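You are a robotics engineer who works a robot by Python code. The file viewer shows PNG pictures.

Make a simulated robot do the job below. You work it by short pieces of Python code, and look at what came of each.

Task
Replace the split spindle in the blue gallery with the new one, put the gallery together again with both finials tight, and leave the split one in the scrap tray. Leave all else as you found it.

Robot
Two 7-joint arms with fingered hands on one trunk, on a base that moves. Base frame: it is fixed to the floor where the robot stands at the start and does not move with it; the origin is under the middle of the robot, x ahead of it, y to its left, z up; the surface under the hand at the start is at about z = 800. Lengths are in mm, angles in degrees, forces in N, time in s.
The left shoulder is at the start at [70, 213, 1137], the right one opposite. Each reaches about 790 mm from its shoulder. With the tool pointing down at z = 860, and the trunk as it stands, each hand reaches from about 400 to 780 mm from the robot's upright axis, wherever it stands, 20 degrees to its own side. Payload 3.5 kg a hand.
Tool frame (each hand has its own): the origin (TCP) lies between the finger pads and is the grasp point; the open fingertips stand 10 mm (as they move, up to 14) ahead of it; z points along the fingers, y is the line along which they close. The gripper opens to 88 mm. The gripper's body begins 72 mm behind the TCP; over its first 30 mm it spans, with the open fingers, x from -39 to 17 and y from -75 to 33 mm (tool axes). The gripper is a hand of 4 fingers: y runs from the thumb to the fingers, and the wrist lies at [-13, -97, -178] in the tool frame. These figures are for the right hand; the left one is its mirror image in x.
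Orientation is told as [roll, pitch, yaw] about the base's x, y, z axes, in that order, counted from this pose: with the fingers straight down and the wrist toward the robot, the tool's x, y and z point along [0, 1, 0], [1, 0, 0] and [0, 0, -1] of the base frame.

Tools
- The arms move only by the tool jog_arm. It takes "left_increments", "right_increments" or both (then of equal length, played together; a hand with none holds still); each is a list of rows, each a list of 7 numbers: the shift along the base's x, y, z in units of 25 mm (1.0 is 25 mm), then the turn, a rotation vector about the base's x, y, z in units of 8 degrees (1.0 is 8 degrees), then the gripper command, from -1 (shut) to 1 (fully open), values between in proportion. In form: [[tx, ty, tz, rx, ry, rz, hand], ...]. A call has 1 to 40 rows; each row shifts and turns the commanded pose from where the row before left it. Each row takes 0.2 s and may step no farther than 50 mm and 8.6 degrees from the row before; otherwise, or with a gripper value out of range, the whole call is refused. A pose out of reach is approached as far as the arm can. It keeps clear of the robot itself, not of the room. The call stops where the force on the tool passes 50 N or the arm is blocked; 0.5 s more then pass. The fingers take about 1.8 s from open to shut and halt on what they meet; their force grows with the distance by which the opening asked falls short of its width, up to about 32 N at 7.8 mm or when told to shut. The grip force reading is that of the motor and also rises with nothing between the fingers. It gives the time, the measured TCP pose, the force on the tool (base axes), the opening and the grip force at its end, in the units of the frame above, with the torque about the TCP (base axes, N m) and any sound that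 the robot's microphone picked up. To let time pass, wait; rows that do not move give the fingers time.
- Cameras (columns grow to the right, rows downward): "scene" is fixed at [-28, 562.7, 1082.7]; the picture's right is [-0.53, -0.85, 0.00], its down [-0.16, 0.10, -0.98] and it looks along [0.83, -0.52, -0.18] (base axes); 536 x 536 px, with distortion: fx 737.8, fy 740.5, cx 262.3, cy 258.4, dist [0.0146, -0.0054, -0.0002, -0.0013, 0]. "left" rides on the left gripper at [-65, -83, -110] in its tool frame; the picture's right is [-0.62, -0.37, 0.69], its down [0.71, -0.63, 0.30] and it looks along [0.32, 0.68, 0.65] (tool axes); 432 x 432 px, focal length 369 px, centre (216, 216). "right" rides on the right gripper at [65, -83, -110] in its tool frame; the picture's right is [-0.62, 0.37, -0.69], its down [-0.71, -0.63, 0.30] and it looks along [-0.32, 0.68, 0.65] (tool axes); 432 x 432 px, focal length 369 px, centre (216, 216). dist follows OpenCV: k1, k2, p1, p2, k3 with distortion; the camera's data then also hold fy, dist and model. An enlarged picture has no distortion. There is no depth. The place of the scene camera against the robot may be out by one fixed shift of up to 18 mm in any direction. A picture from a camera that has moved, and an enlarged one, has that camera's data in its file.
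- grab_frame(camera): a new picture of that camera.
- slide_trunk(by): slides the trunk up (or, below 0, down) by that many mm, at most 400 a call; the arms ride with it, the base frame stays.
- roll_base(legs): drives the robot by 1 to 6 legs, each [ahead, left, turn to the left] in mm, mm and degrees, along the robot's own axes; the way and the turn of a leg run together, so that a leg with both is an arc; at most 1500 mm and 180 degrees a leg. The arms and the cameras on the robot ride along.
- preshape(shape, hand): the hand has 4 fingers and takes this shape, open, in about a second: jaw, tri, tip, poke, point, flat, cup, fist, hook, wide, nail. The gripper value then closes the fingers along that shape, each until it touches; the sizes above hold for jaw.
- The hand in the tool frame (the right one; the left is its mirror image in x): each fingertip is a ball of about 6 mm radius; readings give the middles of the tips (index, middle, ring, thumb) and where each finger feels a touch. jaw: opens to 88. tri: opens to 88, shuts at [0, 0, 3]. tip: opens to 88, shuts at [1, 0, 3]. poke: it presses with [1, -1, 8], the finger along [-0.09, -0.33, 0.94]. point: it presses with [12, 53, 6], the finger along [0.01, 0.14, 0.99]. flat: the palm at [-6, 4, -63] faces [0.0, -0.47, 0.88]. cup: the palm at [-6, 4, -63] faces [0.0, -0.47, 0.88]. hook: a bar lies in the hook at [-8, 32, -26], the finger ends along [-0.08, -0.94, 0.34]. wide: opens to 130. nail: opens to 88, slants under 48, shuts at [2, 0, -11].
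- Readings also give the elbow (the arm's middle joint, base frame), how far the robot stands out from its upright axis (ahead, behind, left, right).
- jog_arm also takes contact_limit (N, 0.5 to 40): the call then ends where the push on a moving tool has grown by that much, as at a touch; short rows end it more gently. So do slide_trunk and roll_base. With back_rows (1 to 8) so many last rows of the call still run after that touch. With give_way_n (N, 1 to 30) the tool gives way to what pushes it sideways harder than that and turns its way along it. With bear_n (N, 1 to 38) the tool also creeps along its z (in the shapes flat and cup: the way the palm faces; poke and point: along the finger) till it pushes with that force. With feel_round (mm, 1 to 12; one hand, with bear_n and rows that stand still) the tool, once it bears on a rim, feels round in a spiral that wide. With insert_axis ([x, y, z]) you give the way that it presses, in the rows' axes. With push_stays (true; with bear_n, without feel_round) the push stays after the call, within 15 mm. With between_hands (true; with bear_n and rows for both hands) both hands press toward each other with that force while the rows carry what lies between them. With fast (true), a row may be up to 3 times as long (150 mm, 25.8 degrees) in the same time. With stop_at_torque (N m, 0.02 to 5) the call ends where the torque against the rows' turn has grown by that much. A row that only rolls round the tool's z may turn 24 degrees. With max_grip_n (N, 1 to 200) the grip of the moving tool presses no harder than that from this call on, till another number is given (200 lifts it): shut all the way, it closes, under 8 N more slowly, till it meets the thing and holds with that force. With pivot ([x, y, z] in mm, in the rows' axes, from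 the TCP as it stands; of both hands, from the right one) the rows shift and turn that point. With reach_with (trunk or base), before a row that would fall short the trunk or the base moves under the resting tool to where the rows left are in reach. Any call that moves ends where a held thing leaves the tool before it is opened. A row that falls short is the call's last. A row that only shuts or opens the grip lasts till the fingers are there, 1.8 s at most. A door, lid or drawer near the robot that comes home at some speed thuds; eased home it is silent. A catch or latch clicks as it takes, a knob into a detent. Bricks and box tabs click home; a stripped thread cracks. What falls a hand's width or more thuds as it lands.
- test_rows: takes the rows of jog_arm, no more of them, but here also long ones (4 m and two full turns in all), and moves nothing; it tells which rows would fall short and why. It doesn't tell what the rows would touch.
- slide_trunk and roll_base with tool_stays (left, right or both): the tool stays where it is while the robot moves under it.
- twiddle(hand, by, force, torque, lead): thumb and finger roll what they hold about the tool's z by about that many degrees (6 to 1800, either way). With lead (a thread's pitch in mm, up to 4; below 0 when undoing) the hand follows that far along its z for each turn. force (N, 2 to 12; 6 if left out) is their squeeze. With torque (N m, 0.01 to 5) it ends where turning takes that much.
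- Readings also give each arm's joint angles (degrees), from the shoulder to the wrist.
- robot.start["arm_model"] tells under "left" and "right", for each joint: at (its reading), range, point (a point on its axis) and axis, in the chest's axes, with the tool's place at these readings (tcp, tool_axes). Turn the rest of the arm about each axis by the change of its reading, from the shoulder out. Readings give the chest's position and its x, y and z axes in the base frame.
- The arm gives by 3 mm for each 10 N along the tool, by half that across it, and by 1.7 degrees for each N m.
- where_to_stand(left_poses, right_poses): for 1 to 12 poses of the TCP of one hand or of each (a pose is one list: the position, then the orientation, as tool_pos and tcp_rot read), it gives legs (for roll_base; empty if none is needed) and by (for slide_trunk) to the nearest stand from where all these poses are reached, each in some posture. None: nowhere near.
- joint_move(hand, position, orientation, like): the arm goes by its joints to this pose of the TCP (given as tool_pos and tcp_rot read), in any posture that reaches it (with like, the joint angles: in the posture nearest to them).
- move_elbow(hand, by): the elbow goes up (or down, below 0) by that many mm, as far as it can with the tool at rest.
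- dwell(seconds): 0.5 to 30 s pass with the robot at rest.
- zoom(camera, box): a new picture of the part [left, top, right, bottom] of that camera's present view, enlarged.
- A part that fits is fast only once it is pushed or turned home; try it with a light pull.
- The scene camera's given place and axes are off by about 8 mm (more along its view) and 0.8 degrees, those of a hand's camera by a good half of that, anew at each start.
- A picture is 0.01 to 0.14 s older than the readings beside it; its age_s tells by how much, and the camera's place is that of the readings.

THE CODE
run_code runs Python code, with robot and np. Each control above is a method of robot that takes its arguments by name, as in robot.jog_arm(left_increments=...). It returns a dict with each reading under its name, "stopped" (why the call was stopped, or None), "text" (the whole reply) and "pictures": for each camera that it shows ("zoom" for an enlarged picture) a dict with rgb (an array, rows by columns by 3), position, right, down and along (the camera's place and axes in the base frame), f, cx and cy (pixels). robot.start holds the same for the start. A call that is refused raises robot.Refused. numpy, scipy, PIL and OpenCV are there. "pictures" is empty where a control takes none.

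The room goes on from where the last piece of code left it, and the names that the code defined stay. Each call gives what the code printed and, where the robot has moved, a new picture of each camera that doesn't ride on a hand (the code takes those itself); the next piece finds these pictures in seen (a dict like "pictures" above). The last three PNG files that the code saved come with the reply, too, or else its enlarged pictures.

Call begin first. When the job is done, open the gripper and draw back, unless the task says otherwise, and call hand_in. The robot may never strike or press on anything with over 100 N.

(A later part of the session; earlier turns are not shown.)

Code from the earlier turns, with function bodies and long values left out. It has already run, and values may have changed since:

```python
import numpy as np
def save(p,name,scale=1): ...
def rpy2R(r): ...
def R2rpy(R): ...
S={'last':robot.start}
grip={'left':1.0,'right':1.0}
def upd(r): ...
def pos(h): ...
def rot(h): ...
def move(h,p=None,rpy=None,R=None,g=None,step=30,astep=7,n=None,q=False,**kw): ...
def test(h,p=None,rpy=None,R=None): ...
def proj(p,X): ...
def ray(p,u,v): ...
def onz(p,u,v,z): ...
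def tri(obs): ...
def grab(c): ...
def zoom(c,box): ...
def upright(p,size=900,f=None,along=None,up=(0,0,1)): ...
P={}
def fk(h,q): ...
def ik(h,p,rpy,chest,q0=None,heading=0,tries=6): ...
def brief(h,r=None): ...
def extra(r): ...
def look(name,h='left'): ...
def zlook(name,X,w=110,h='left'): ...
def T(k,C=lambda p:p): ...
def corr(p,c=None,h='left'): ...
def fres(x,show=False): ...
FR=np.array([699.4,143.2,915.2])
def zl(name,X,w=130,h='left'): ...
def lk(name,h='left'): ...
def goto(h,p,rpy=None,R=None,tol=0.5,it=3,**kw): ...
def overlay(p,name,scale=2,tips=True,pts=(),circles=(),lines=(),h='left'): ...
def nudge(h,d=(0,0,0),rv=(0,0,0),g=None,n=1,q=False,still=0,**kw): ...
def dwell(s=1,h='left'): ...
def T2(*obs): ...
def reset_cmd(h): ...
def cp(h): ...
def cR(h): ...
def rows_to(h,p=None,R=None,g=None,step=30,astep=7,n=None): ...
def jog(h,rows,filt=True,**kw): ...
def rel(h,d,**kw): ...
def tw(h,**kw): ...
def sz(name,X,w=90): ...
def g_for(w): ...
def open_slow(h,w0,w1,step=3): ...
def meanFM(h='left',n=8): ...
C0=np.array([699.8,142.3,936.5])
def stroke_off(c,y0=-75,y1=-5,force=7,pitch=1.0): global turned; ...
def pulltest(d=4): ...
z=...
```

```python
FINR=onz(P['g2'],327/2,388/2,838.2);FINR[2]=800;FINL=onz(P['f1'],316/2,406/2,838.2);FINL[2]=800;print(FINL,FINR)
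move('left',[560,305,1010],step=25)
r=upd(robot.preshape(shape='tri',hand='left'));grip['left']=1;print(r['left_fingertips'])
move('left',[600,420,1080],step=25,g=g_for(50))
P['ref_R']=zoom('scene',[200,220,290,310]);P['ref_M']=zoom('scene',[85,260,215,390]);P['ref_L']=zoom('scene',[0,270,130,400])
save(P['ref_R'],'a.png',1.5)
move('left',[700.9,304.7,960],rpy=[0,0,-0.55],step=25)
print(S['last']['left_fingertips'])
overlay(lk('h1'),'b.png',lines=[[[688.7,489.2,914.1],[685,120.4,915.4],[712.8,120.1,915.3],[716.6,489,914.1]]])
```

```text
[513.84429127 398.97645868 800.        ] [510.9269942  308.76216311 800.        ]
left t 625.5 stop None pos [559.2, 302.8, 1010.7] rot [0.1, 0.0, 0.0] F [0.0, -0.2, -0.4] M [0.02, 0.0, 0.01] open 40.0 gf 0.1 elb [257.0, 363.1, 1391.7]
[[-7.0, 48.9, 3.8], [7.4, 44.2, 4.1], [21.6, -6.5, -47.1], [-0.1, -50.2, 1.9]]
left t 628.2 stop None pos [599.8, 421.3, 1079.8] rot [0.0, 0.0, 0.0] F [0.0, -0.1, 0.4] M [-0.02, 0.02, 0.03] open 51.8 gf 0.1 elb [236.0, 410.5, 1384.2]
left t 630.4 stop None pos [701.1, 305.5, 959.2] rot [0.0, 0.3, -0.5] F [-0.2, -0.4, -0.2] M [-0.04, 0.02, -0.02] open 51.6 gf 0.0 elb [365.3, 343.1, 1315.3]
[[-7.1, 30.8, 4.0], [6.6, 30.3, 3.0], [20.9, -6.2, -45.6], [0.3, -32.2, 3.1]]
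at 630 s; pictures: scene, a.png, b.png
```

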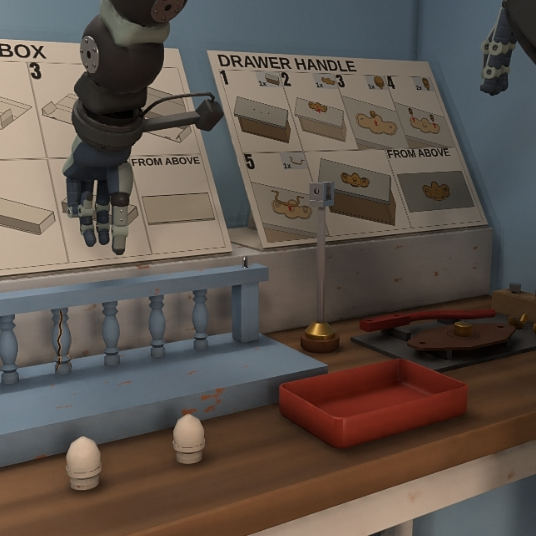

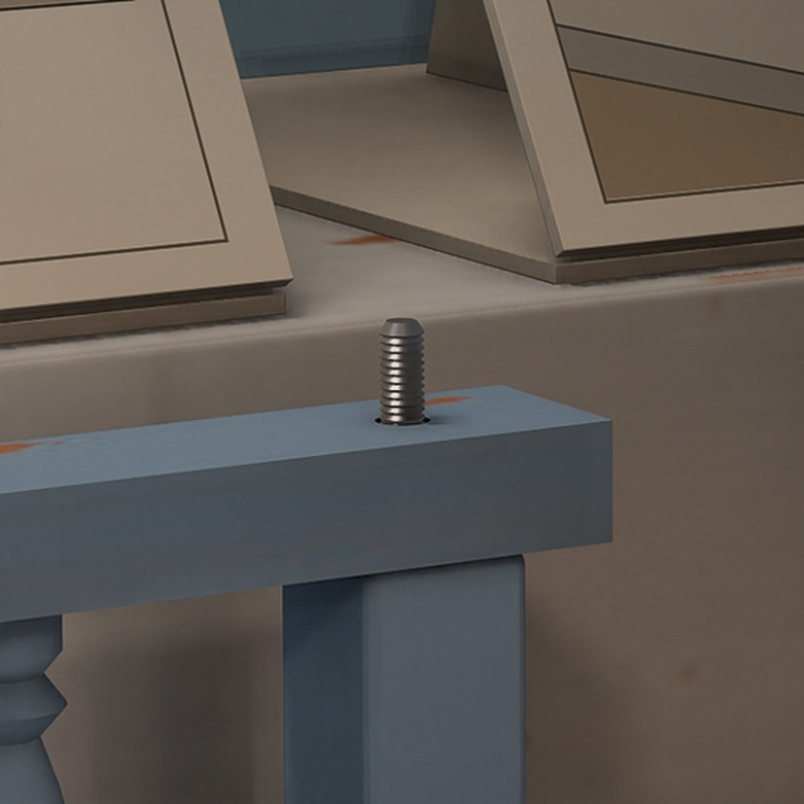

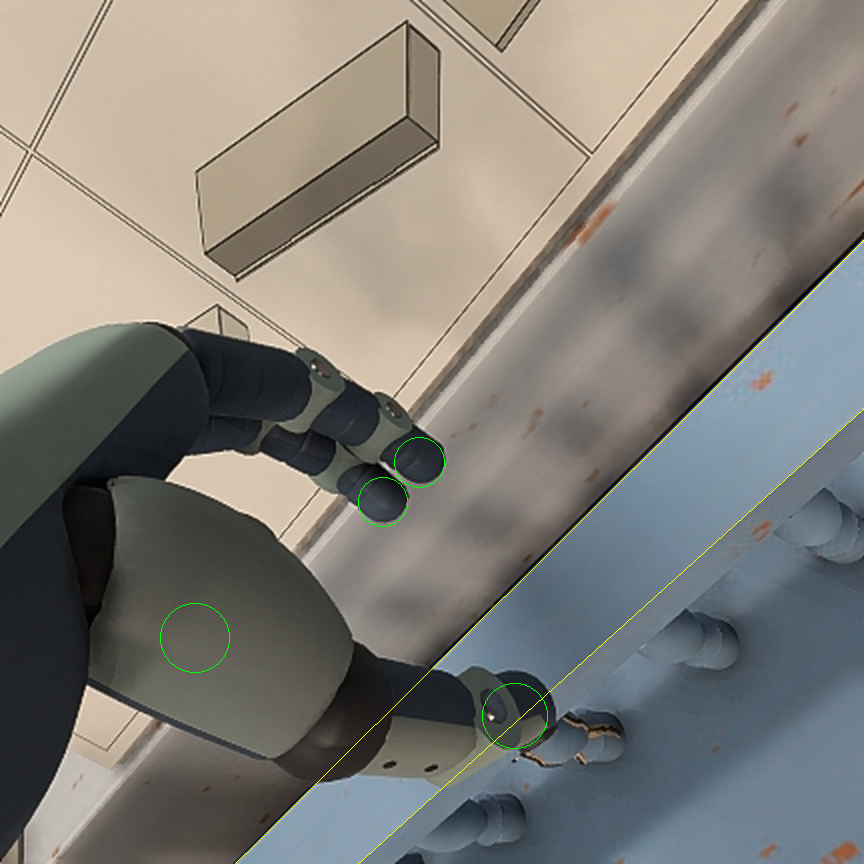

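```python
move('left',[701.2,304.7,910],rpy=[0,0,-0.55],step=10,contact_limit=4)
nudge('left',g=-1,max_grip_n=5,still=2);print(S['last']['left_fingertips'],S['last'].get('left_touch'))
print(meanFM(n=3))
nudge('left',g=-1,max_grip_n=14,still=2);print(S['last']['left_fingertips'],S['last'].get('left_touch'))
print(meanFM(n=3))
overlay(lk('h2'),'b.png',lines=[[[688.7,489.2,914.1],[685,120.4,915.4],[712.8,120.1,915.3],[716.6,489,914.1]]])
save(zoom('scene',[60,240,190,370]),'a.png',1.5)
```

```text
left t 632.9 stop None pos [701.5, 305.4, 908.9] rot [0.0, 0.3, -0.5] F [-1.1, 0.5, -0.3] M [-0.04, -0.03, -0.02] open 51.6 gf 0.1 elb [384.3, 341.3, 1288.4]
left t 635.0 stop None pos [701.5, 305.5, 908.9] rot [0.0, 0.3, -0.4] F [0.4, 0.1, -0.1] M [-0.04, -0.01, 0.03] open 21.8 gf 5.3 elb [384.3, 341.3, 1288.4]
[[-7.9, 16.2, 3.5], [6.8, 15.9, 3.2], [21.1, -6.2, -50.9], [0.3, -20.4, 2.8]] [[-8.4, 12.3, 4.5], [7.5, 12.5, 2.7], None, [0.5, -16.0, 2.6]]
(array([ 1.4 ,  0.47, -0.23]), array([-0.013, -0.027,  0.02 ]))
left t 637.8 stop None pos [701.4, 305.2, 908.8] rot [0.0, 0.3, -0.5] F [1.7, -0.5, 0.3] M [0.01, 0.02, -0.03] open 21.2 gf 14.4 elb [381.8, 341.7, 1285.4]
[[-6.9, 15.1, 3.7], [8.0, 16.2, 3.1], [20.8, -4.5, -56.0], [0.3, -20.4, 2.8]] [[-7.1, 11.9, 3.5], [7.7, 11.1, 3.8], None, [0.5, -16.3, 3.0]]
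(array([ 2.57, -0.53, -0.1 ]), array([ 0.01 , -0.007, -0.02 ]))
at 639 s; pictures: scene, b.png, a.png
```

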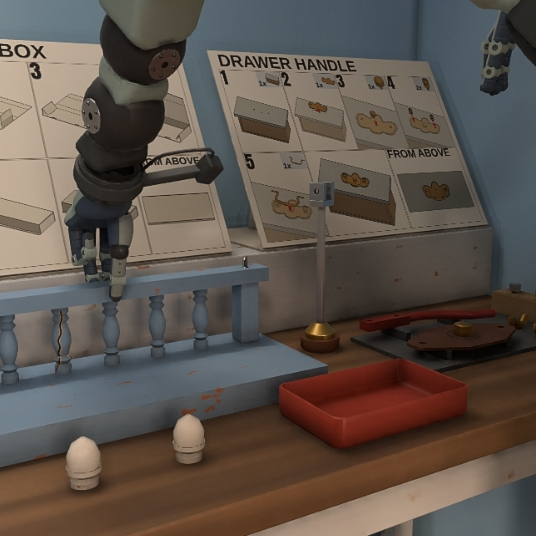

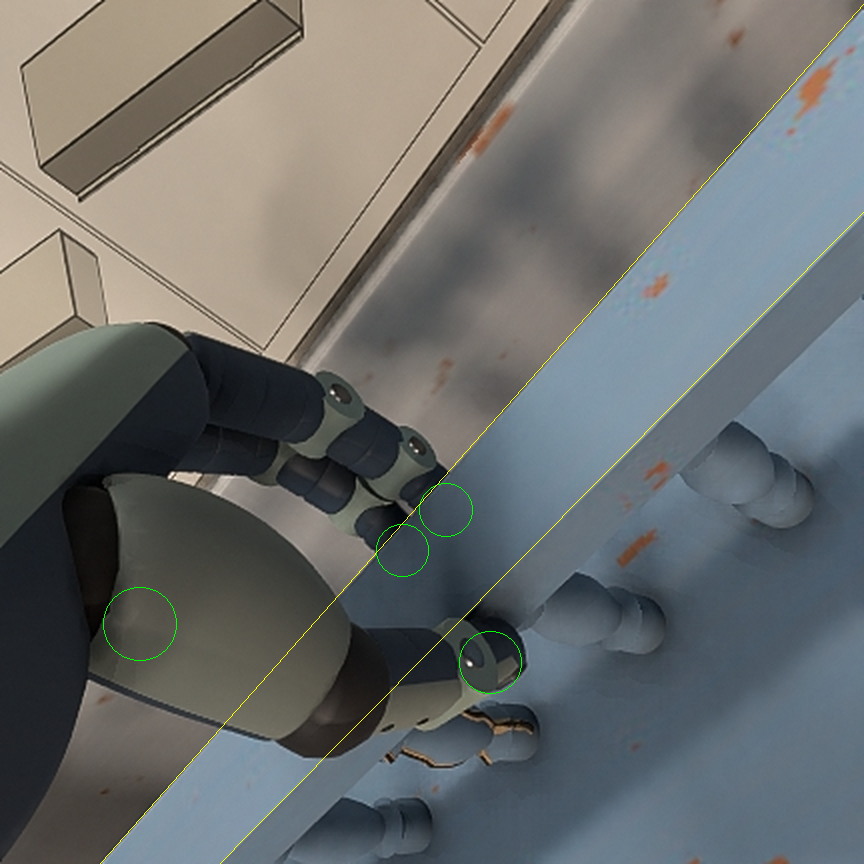

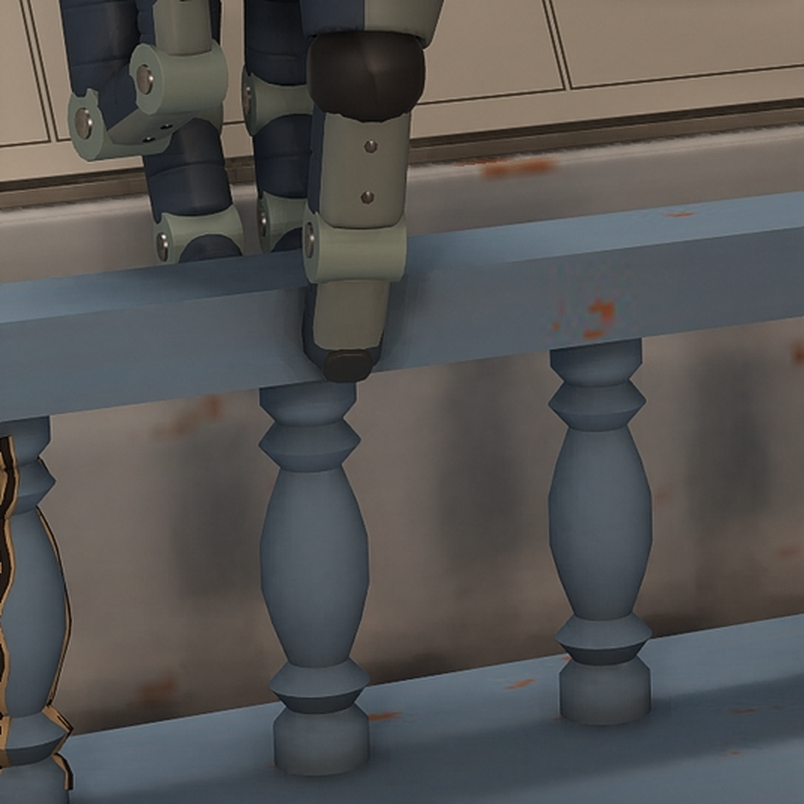

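```python
nudge('left',[0.7,0,0],q=True,filt=False);print(meanFM(n=3))
RAILGRASP=cp('left');print(RAILGRASP,pos('left'))
P['h2z']=zl('h2z',[701,240,910],w=200)
for i in range(4):
    r=nudge('left',[0,0,3],n=3,contact_limit=6,q=True,filt=False);print(r['stopped'],pos('left'),meanFM(n=2))
    if r['stopped']: break
save(zoom('scene',[0,200,280,480]),'a.png',1.5)
```

```text
(array([1.27, 0.2 , 0.27]), array([-0.03,  0.  , -0.03]))
[701.95       304.81666667 909.81666667] [702.9 306.1 910. ]
None [701.6 305.5 911. ] (array([ 0.8 ,  0.25, -0.65]), array([-0.02 , -0.01 ,  0.005]))
None [702.1 306.4 915.3] (array([ 0.55,  0.25, -0.75]), array([ 0.015, -0.025,  0.015]))
None [702.4 305.1 918.3] (array([ 0.5,  0.3, -1. ]), array([-0.005, -0.02 ,  0.02 ]))
None [702.  304.8 920.8] (array([ 0.95,  0.4 , -1.  ]), array([ 0.   , -0.015,  0.02 ]))
at 649 s; pictures: scene, a.png
```

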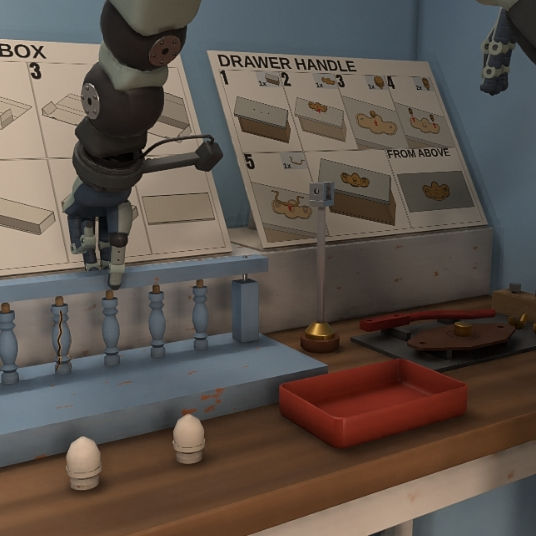

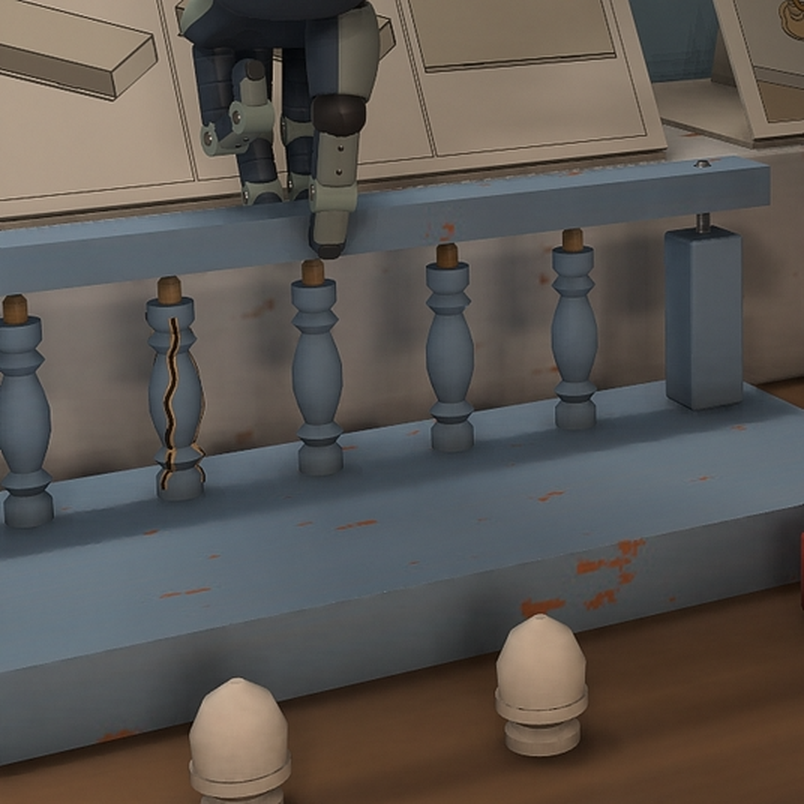

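```python
for i in range(3):
    r=nudge('left',[0,0,4],n=4,contact_limit=5,q=True,filt=False);print(r['stopped'],pos('left'),meanFM(n=2))
    if r['stopped']: break
P['up24_R']=zoom('scene',[200,220,290,310]);P['up24_h']=zl('up24_h',[701,240,930],w=200);P['up24_L']=zoom('scene',[0,250,130,380]);save(P['up24_R'],'a.png',1.5)
for i in range(2):
    r=nudge('left',[0,0,4],n=4,contact_limit=5,q=True,filt=False);print(r['stopped'],pos('left'),meanFM(n=2))
    if r['stopped']: break
P['up32_R']=zoom('scene',[200,220,290,310]);P['up32_h']=zl('up32_h',[701,240,930],w=200);P['up32_L']=zoom('scene',[0,250,130,380]);save(P['up32_R'],'b.png',1.5);lk('up32_f')
save(P['up32_L'],'c.png',1.5)
print(cp('left'),R2rpy(cR('left')))
```

```text
None [701.7 305.  925.8] (array([ 1.1 ,  0.1 , -1.35]), array([ 0.   , -0.035,  0.015]))
None [701.8 305.1 930.8] (array([ 0.7 ,  0.  , -1.25]), array([ 0.04, -0.01,  0.03]))
None [702.3 306.1 933.4] (array([ 0.75,  0.45, -0.85]), array([ 0.   , -0.025,  0.025]))
None [701.9 306.7 937.4] (array([-0.75, -1.1 , -1.1 ]), array([0.005, 0.   , 0.025]))
None [702.1 306.  940.7] (array([-0.15,  0.2 , -0.75]), array([ 0.025,  0.01 , -0.03 ]))
[701.95       304.81666667 941.81666667] [-1.81805259e-05  4.99999982e-02 -5.41666693e-01]
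at 660 s; pictures: scene, a.png, b.png, c.png
```

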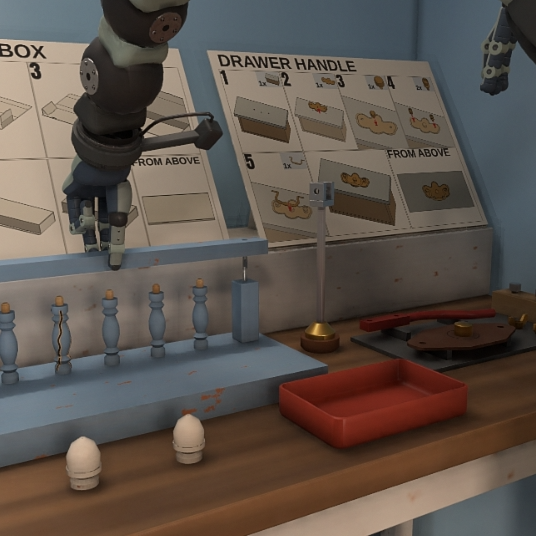

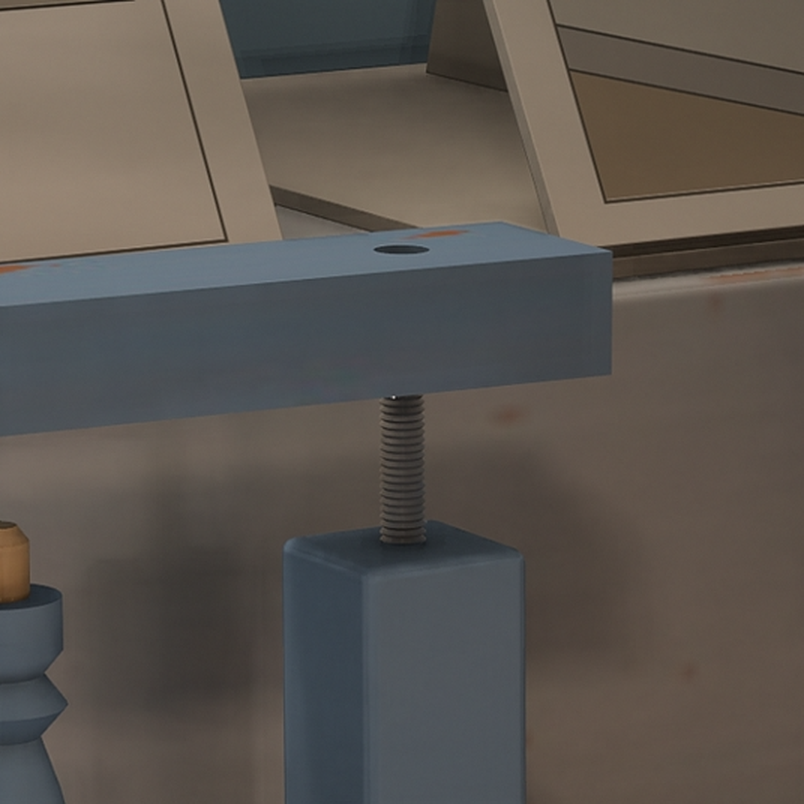

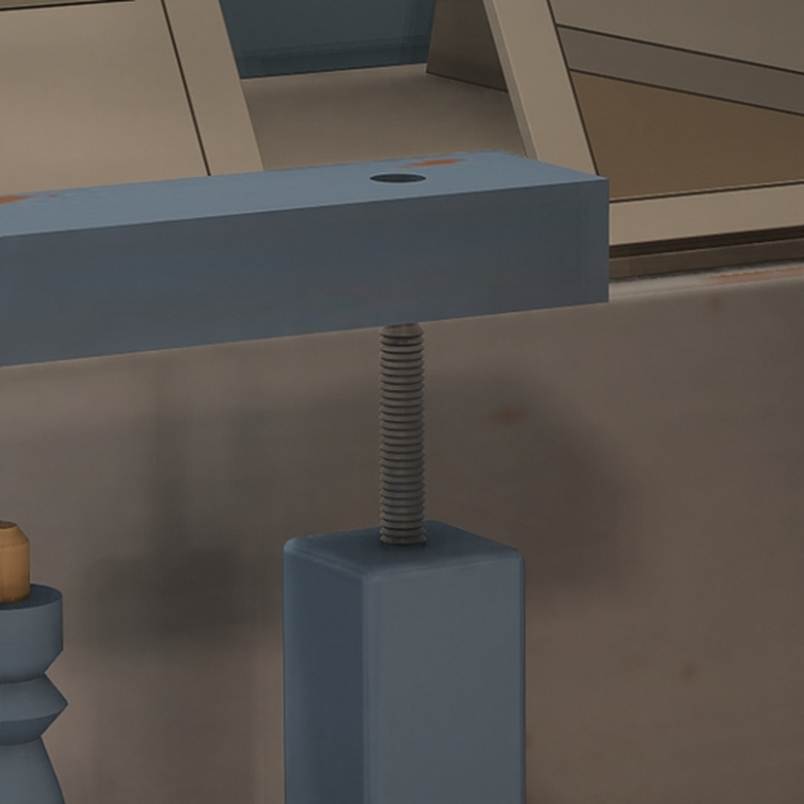

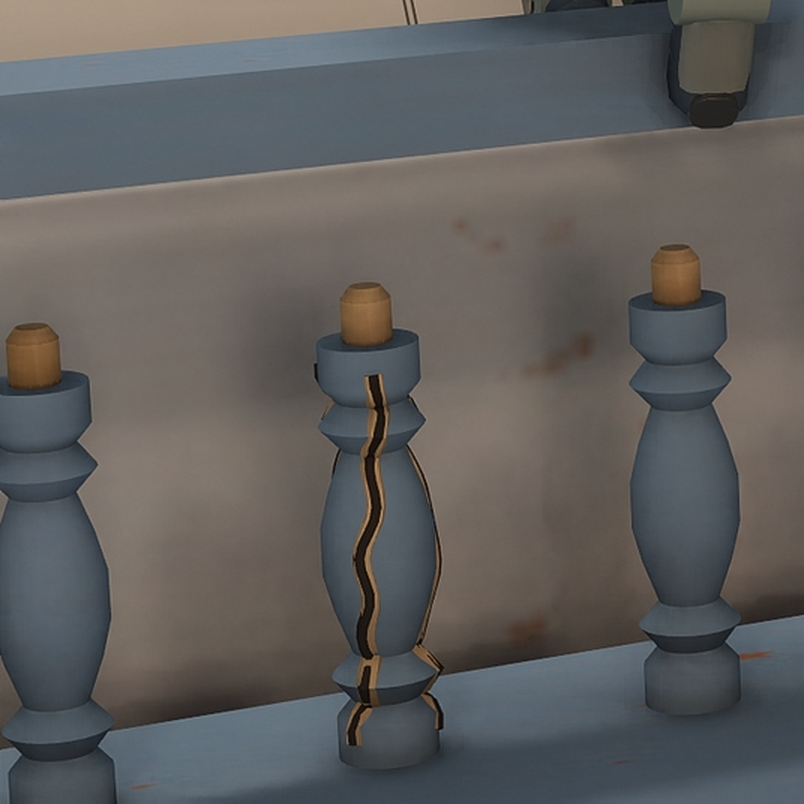

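```python
nudge('left',[0,0,15],n=3)
nudge('left',[-92,0,0],n=8)
nudge('left',[0,0,-100],n=10,contact_limit=4)
save(zoom('scene',[0,220,300,520]),'a.png',1.5)
overlay(lk('h3'),'b.png')
```

```text
left t 661.5 stop None pos [702.1, 304.8, 957.2] rot [0.0, 0.3, -0.5] F [-1.0, -0.7, -1.2] M [-0.04, -0.01, 0.06] open 20.4 gf 13.7 elb [365.1, 339.1, 1311.1]
left t 663.7 stop None pos [608.7, 306.7, 957.5] rot [0.0, 0.3, -0.5] F [0.5, 0.2, -1.5] M [0.06, -0.02, -0.02] open 20.4 gf 14.4 elb [315.8, 369.3, 1355.2]
left t 668.2 stop None pos [609.4, 306.5, 856.6] rot [0.0, 0.3, -0.5] F [0.5, -0.8, -1.3] M [-0.01, -0.02, 0.0] open 20.3 gf 14.0 elb [374.0, 366.5, 1293.6]
at 668 s; pictures: scene, a.png, b.png
```

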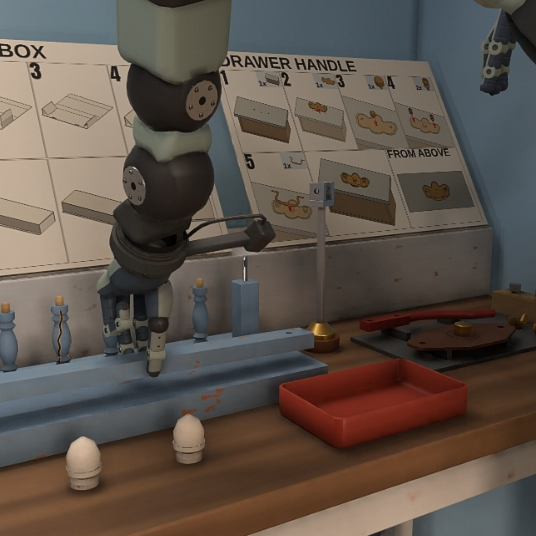

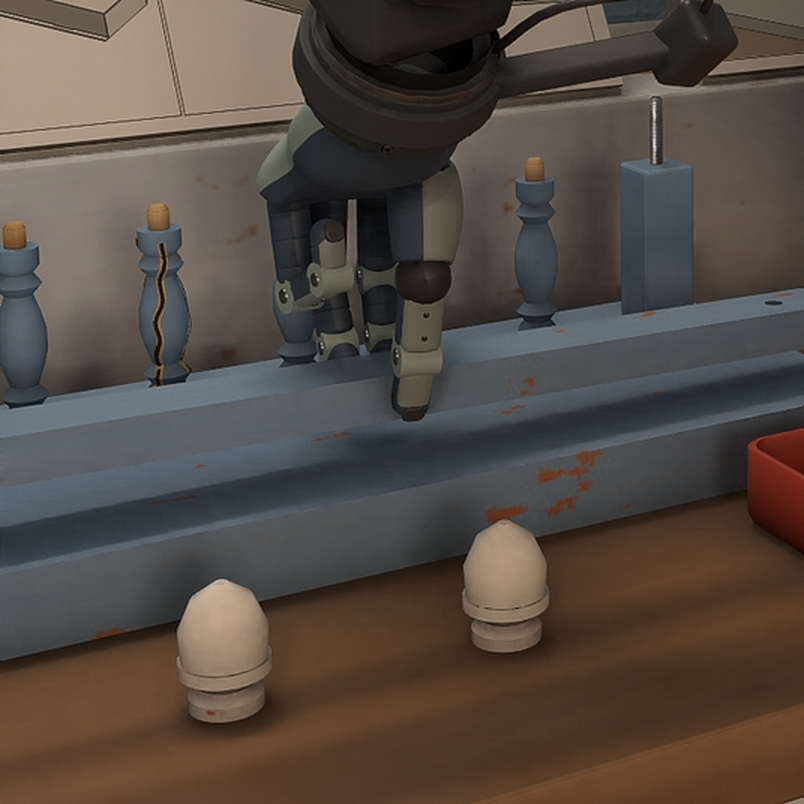

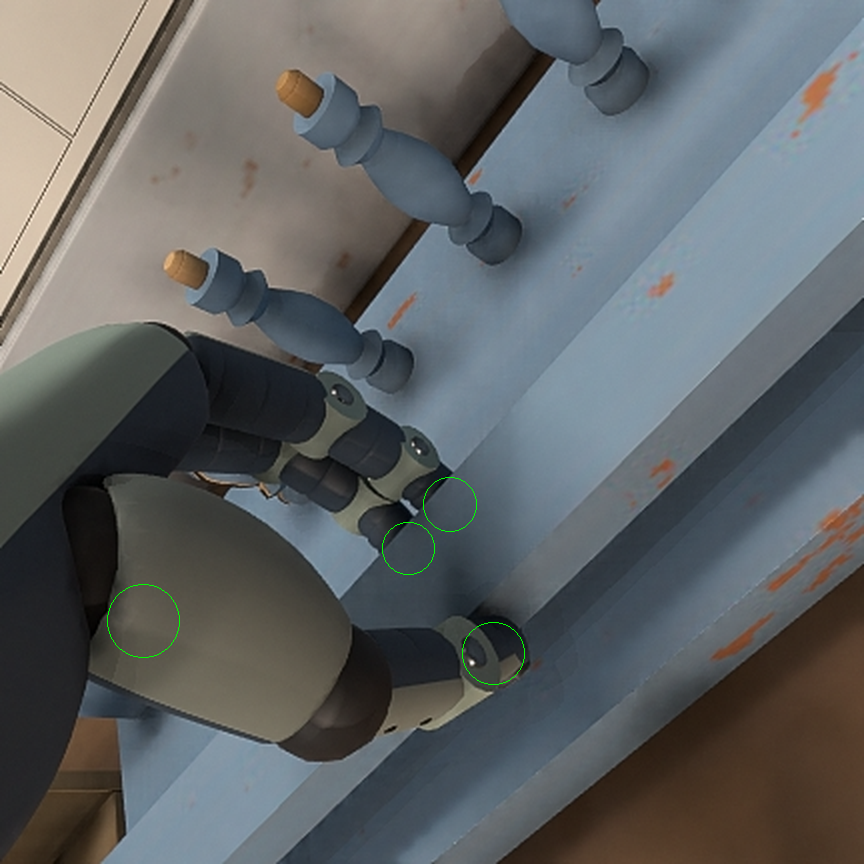

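```python
nudge('left',[0,0,-8],n=3,contact_limit=3)
if not S['last']['stopped']: nudge('left',[0,0,-14],n=18,contact_limit=2.5)
F=meanFM(n=3);print(F)
if F[0][2]>-0.3:
    RAILDOWN=pos('left');P['down_h']=zl('down_h',[610,240,845],w=200)
    open_slow('left',20,46)
    nudge('left',[0,0,60],n=5)
    move('left',[640,380,985],rpy=[0,0,0],step=20)
    overlay(lk('h4'),'b.png',tips=False)
print(RAILDOWN)
```

```text
left t 669.1 stop None pos [610.5, 305.7, 848.7] rot [0.0, 0.3, -0.5] F [0.4, -0.6, -0.6] M [0.0, -0.04, 0.02] open 19.8 gf 14.2 elb [379.6, 363.8, 1288.9]
left t 673.0 stop stopped in row 17 (left hand): the force on the tool changed by as much as was asked; the commanded pose now lies on the row's line, as far along as the tool got pos [609.6, 304.9, 838.3] rot [0.0, 0.2, -0.5] F [0.1, -0.2, -0.5] M [0.03, -0.04, 0.0] open 20.0 gf 13.3 elb [381.4, 365.5, 1278.7]
   >> stopped in row 17 (left hand): the force on the tool changed by as much as was asked; the commanded pose now lies on the row's line, as far along as the tool got
(array([ 0.17, -0.2 ,  0.33]), array([ 0.013, -0.027, -0.003]))
left t 677.1 stop None pos [609.6, 304.8, 838.2] rot [0.0, 0.3, -0.5] F [-1.0, 1.0, 0.0] M [0.01, -0.02, -0.02] open 44.2 gf 0.0 elb [381.4, 365.5, 1278.7]
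left t 678.7 stop None pos [608.2, 306.9, 897.4] rot [0.0, 0.3, -0.5] F [0.4, 0.2, -0.3] M [0.01, 0.03, -0.01] open 44.5 gf 0.0 elb [350.7, 367.0, 1323.0]
left t 680.3 stop None pos [639.7, 379.9, 985.3] rot [-0.4, -0.1, -0.1] F [1.0, 0.6, -0.3] M [-0.03, -0.01, 0.02] open 44.5 gf 0.0 elb [308.0, 393.9, 1347.0]
[609.7 304.8 838.2]
at 680 s; pictures: scene, b.png
```

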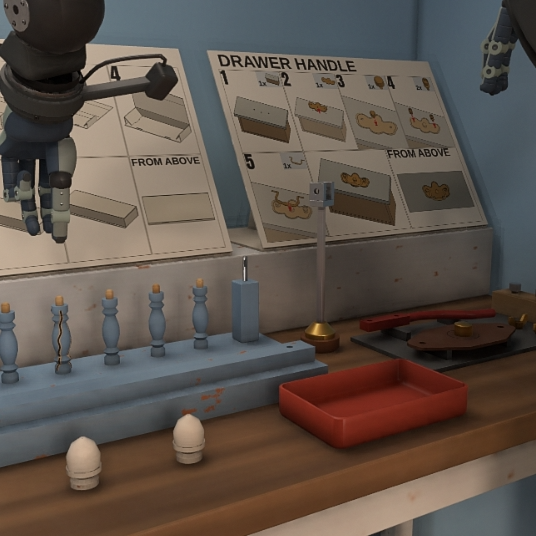

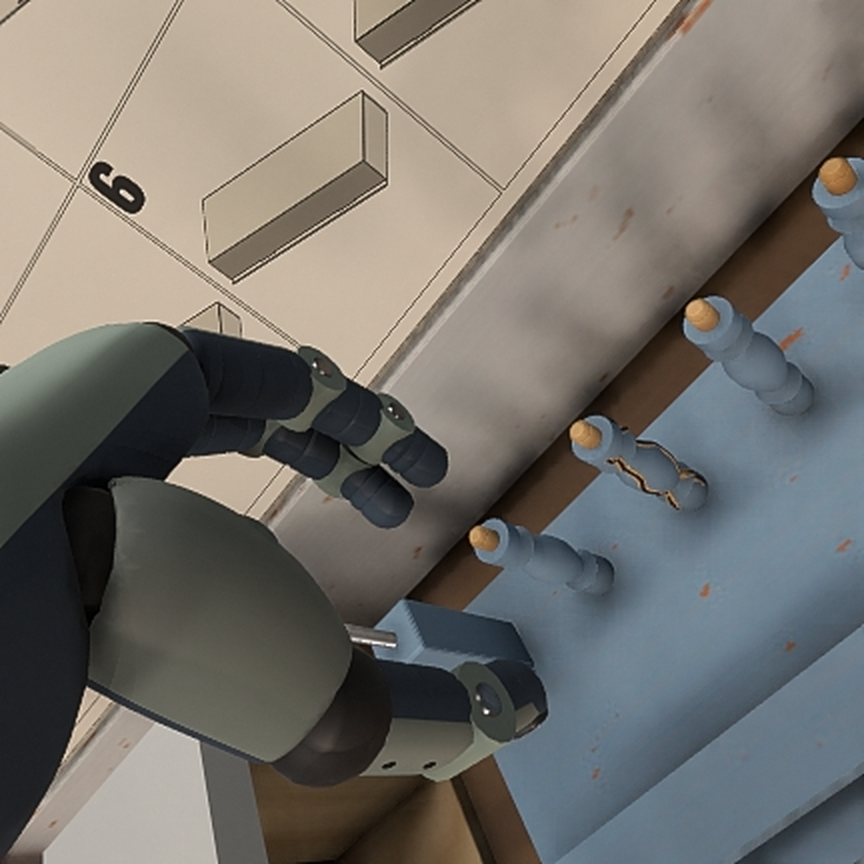

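```python
SP=np.array([701.4,358.5,828.])
z=zl('i1',SP+[0,0,50],w=130);overlay(z,'a.png',tips=False,pts=[SP+[0,0,80.5]],circles=[(SP+[0,0,70.5],8),(SP,8)])
r=upd(robot.preshape(shape='tip',hand='left'));grip['left']=1
move('left',[670,420,965],rpy=[0,0,-50],g=g_for(36),step=20)
z=zl('i2',SP+[0,0,50],w=150);overlay(z,'b.png',tips=False,pts=[SP+[0,0,80.5]],circles=[(SP+[0,0,70.5],8),(SP,8)])
ch=np.array(S['last']['chest position'])
for p,r in [([493,85,815],[30,0,0]),([493,150,815],[-30,0,0]),([493,130,900],[-40,0,0])]: print(p,r,ik('left',p,r,ch,q0=S['last']['left_joint angles'],tries=2))
for p,r in [([474,-255,896],[0,0,0]),([474,-255,896],[0,0,-30]),([474,-255,896],[0,0,20])]: print(p,r,ik('right',p,r,ch,tries=2))
for c,hd in [((70,200,1137),20),((90,250,1137),0),((90,330,1137),0),((70,150,1137),25),((70,250,1137),15),((70,250,1080),15)]:
    for yaw in (30,50): print(c,hd,yaw,ik('right',[701,358,896],[0,0,yaw],np.array(c),heading=hd,tries=2))
```

```text
left t 684.0 stop None pos [671.7, 420.0, 963.7] rot [-0.2, -0.3, -49.7] F [-0.8, 0.0, 0.3] M [0.01, 0.02, -0.03] open 35.3 gf 0.1 elb [353.2, 447.0, 1256.0]
[493, 85, 815] [30, 0, 0] (array([104., -23.,  52.,  95.,  84.,  13.,  18.]), np.float64(11.4), 0, array([ 396.,  148., 1184.]))
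[493, 150, 815] [-30, 0, 0] (array([106.,  37.,  31., 127.,  -3.,  41., -26.]), np.float64(0.0), 17, array([ 380.,  449., 1180.]))
[493, 130, 900] [-40, 0, 0] (array([120.,  40.,  30., 134.,  -3.,  35., -17.]), np.float64(0.0), 10, array([ 353.,  464., 1231.]))
[474, -255, 896] [0, 0, 0] (array([114.,  86.,  66., 134.,  62.,  25., -48.]), np.float64(0.0), 10, array([ 183., -434., 1141.]))
[474, -255, 896] [0, 0, -30] (array([145.,  43.,  15., 138.,  52.,  30.,  13.]), np.float64(0.0), 6, array([ 287., -336., 1301.]))
[474, -255, 896] [0, 0, 20] (array([106.,  91.,  73., 128.,  54.,  11., -76.]), np.float64(0.0), 16, array([ 160., -437., 1132.]))
(70, 200, 1137) 20 30 (array([106.,  11.,  56.,  69.,  43.,   4., -37.]), np.float64(0.0), 34, array([ 488.,   89., 1201.]))
(70, 200, 1137) 20 50 (array([109.,  12.,  44.,  69.,  24., -10., -49.]), np.float64(0.0), 35, array([ 486.,   80., 1215.]))
(90, 250, 1137) 0 30 (array([102., -11.,  59.,  53.,  40.,  -5., -45.]), np.float64(0.0), 12, array([ 439.,  115., 1183.]))
(90, 250, 1137) 0 50 (array([102.,  -9.,  53.,  51.,  27., -19., -59.]), np.float64(0.0), 14, array([ 442.,  104., 1182.]))
(90, 330, 1137) 0 30 (array([109.,   2.,  50.,  72.,  30.,  -3., -40.]), np.float64(0.0), 25, array([ 442.,  128., 1218.]))
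(90, 330, 1137) 0 50 (array([109.,   3.,  45.,  67.,  18., -17., -56.]), np.float64(0.0), 26, array([ 444.,  119., 1213.]))
(70, 150, 1137) 25 30 (array([105.,   9.,  56.,  64.,  45.,   3., -34.]), np.float64(0.0), 32, array([ 494.,   85., 1198.]))
(70, 150, 1137) 25 50 (array([103.,  15.,  57.,  64.,  36.,  -6., -56.]), np.float64(0.0), 38, array([ 503.,   59., 1190.]))
(70, 250, 1137) 15 30 (array([106.,  12.,  57.,  72.,  41.,   4., -40.]), np.float64(0.0), 35, array([ 477.,   96., 1204.]))
(70, 250, 1137) 15 50 (array([111.,  11.,  40.,  71.,  18., -12., -49.]), np.float64(0.0), 34, array([ 472.,   97., 1223.]))
(70, 250, 1080) 15 30 (array([114.,  12.,  56.,  73.,  44.,  -2., -38.]), np.float64(0.0), 35, array([ 466.,   95., 1184.]))
(70, 250, 1080) 15 50 (array([117.,  12.,  43.,  72.,  24., -17., -49.]), np.float64(0.0), 35, array([ 462.,   89., 1195.]))
at 684 s; pictures: scene, a.png, b.png
```

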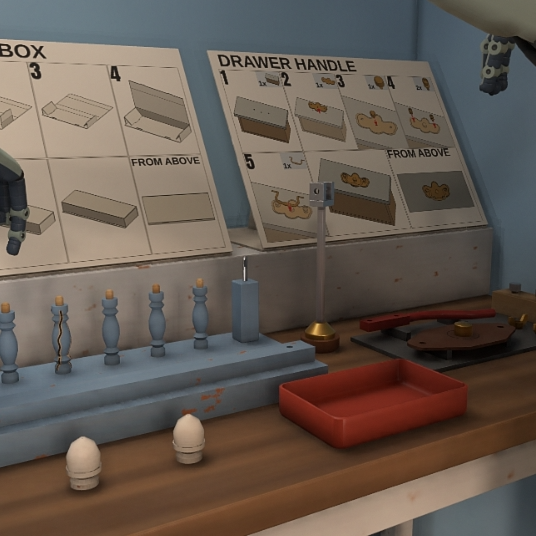

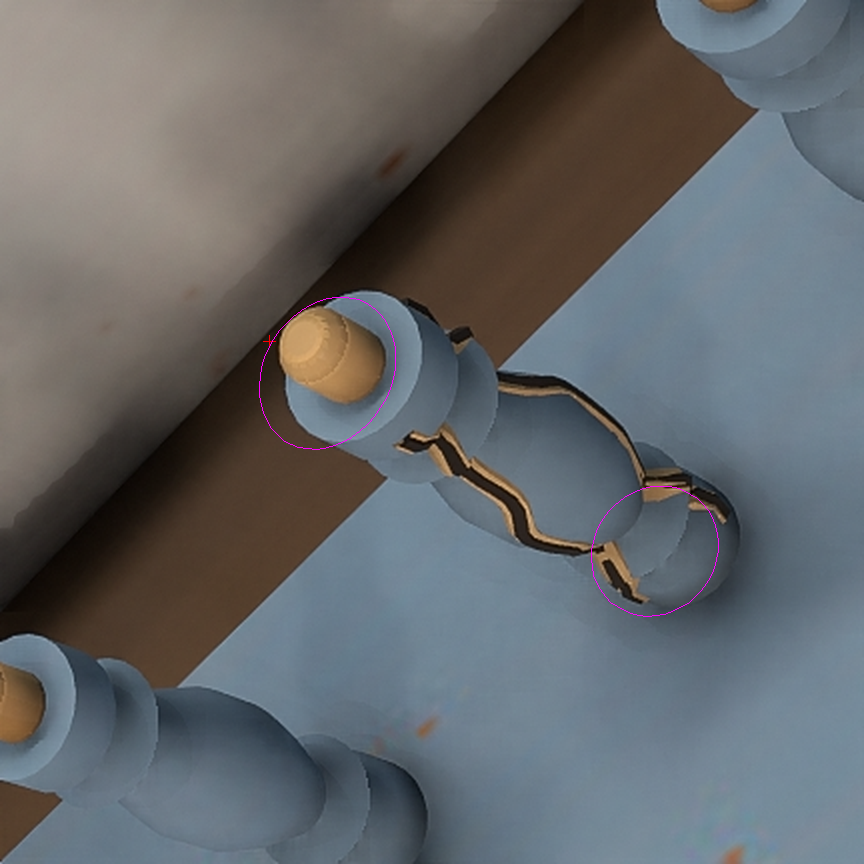

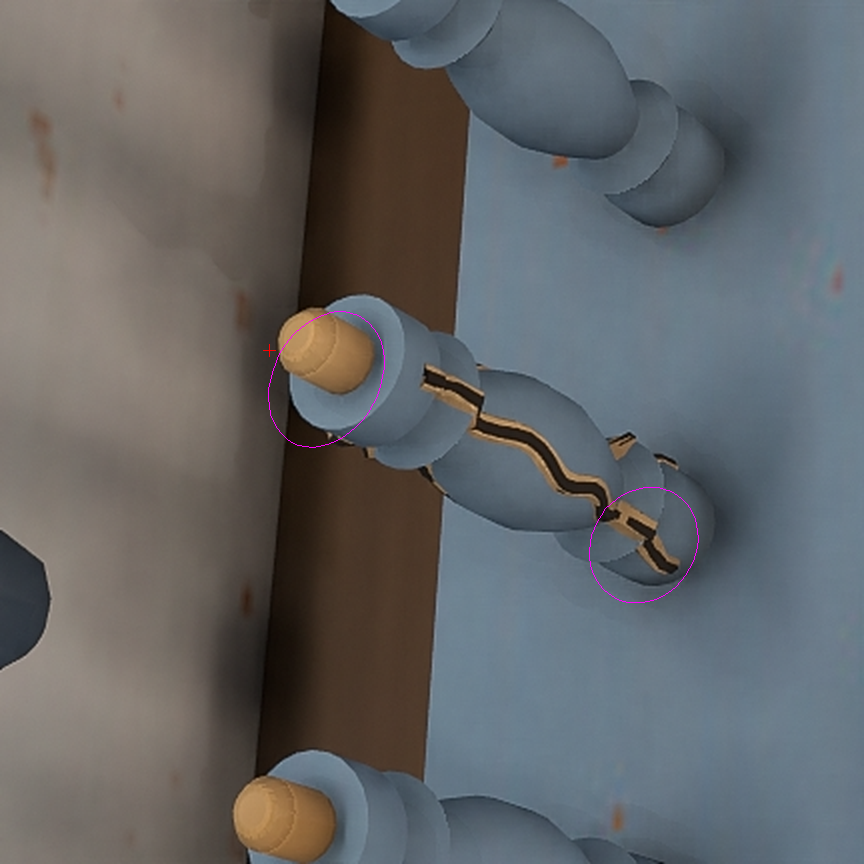

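```python
top=T2(('i1',303,343),('i2',300,341));col=T2(('i1',354,366),('i2',347,363));print(top,col)
print(onz(P['i1'],354/2,366/2,898.5),onz(P['i2'],347/2,363/2,898.5))
SP=np.array([701.6,355.3,828.])
move('left',[701.6,355.3,950],rpy=[0,0,0],step=15)
move('left',[701.6,355.3,896.5],rpy=[0,0,0],step=10,contact_limit=3)
z=zl('i3',SP+[0,0,50],w=200);overlay(z,'a.png',pts=[SP+[0,0,80.5]],circles=[(SP+[0,0,70.5],8),(SP,8)])
save(zoom('scene',[0,260,130,390]),'b.png',1.5)
```

```text
(array([700.12254225, 356.61042222, 905.59775943]), array([0.4, 0.4])) (array([700.24654864, 356.18758925, 896.85899731]), array([0.4, 0.4]))
[699.49597419 355.86892015 898.5       ] [698.50414292 357.0566177  898.5       ]
left t 686.5 stop None pos [703.3, 355.3, 949.9] rot [0.2, -0.1, 0.1] F [0.6, 0.5, -0.3] M [0.03, 0.01, -0.02] open 35.7 gf 0.1 elb [365.0, 370.8, 1304.2]
left t 689.1 stop None pos [703.0, 355.7, 896.7] rot [0.2, -0.1, 0.0] F [0.2, -0.2, -1.1] M [-0.02, -0.02, 0.0] open 35.7 gf 0.1 elb [378.8, 379.0, 1271.9]
at 689 s; pictures: scene, a.png, b.png
```

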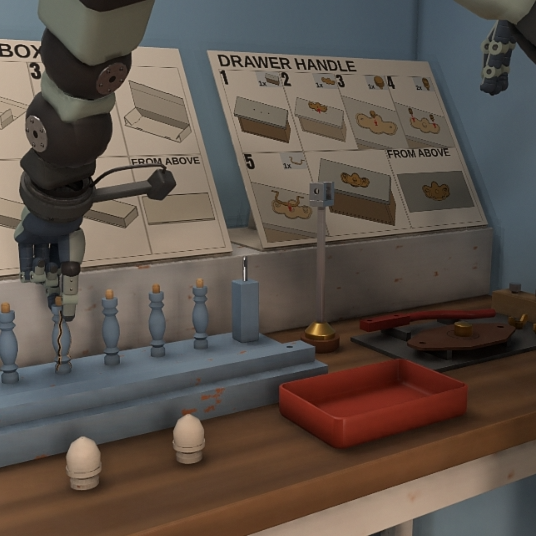

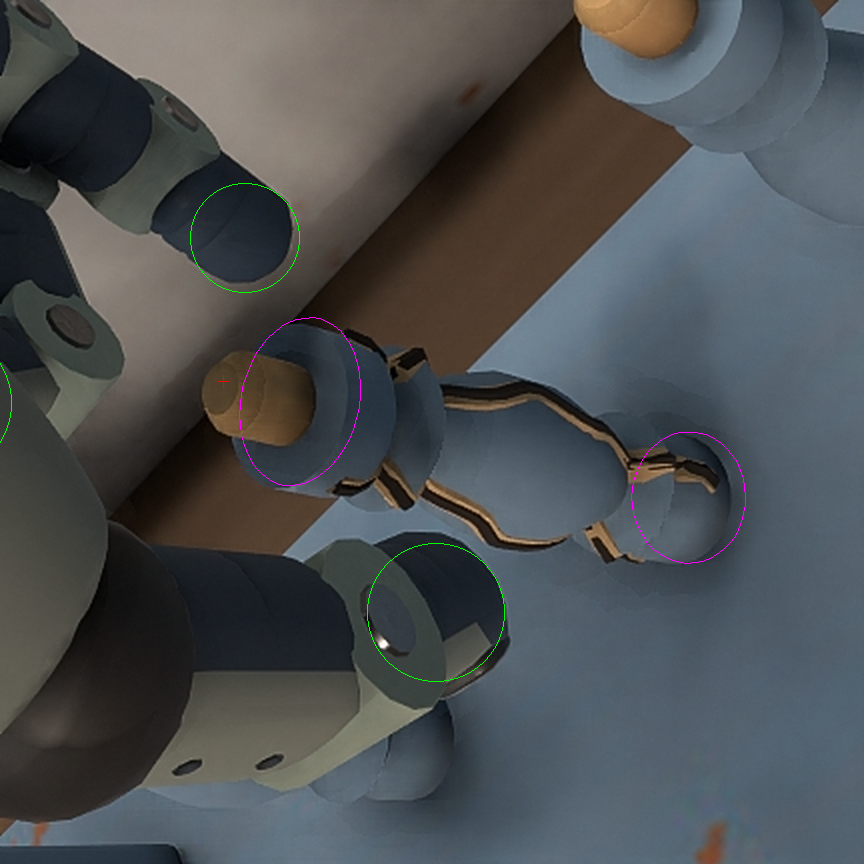

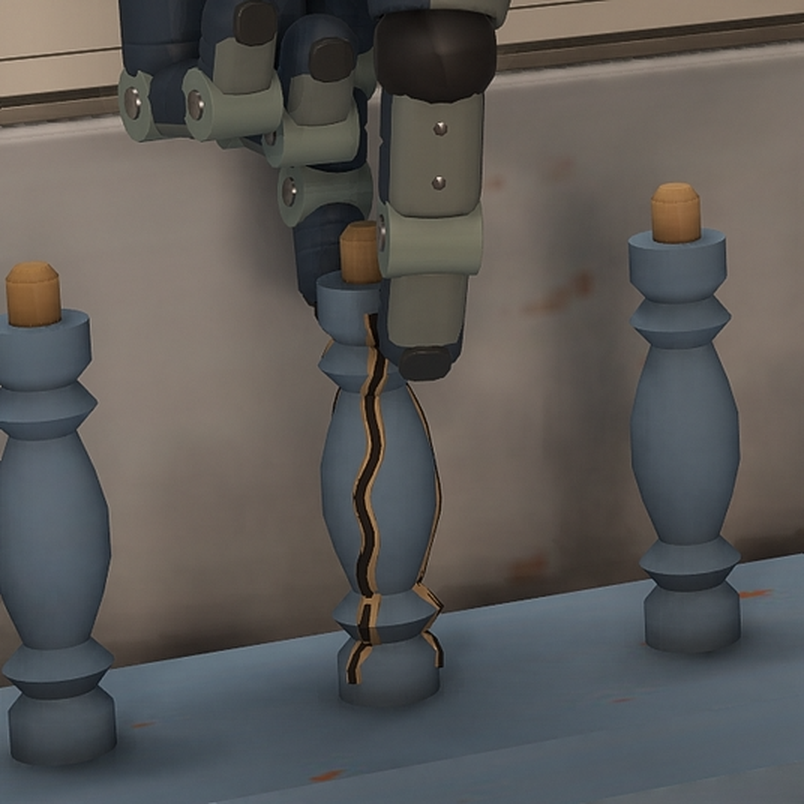

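```python
nudge('left',[-1.2,0.9,-0.5],still=1)
nudge('left',g=-1,max_grip_n=7,still=2);print(S['last']['left_fingertips'],S['last'].get('left_touch'))
print(meanFM(n=3))
for i in range(4):
    r=nudge('left',[0,0,4],n=4,contact_limit=4,q=True,filt=False);print(r['stopped'],pos('left'),meanFM(n=2),r['left_opening'])
    if r['stopped']: break
save(zoom('scene',[0,260,130,390]),'b.png',1.5)
z=zl('i4',SP+[0,0,50],w=200);overlay(z,'a.png',circles=[(SP,4)])
```

```text
left t 689.5 stop None pos [701.1, 355.8, 896.7] rot [0.2, -0.1, 0.0] F [-0.3, 0.5, 0.7] M [0.02, 0.02, 0.0] open 35.7 gf 0.1 elb [378.3, 379.4, 1272.0]
left t 691.4 stop None pos [701.0, 355.8, 896.5] rot [0.2, -0.1, 0.0] F [0.4, 0.0, 0.7] M [-0.01, -0.01, -0.01] open 8.7 gf 7.0 elb [378.3, 379.4, 1272.0]
[[-1.0, 9.2, 3.1], [7.6, -2.8, -45.6], [21.1, -5.6, -50.9], [-0.3, -13.0, 2.3]] [[0.4, 6.2, 4.1], None, None, [0.4, -10.3, 3.0]]
(array([ 0.3 , -0.37,  0.27]), array([ 0.003, -0.01 , -0.013]))
None [702.  355.5 900.4] (array([-0.35,  0.2 , -0.2 ]), array([ 0.   , -0.015,  0.   ])) 9.6
None [701.2 356.1 904.1] (array([-0.45, -0.5 ,  0.8 ]), array([-0.03,  0.  ,  0.02])) 9.5
None [700.8 355.3 908.6] (array([0.1, 0.4, 0.2]), array([-0.015, -0.02 ,  0.005])) 9.1
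None [700.7 355.4 913.2] (array([ 0.1 , -0.2 , -0.45]), array([-0.005,  0.015,  0.01 ])) 9.1
at 702 s; pictures: scene, b.png, a.png
```

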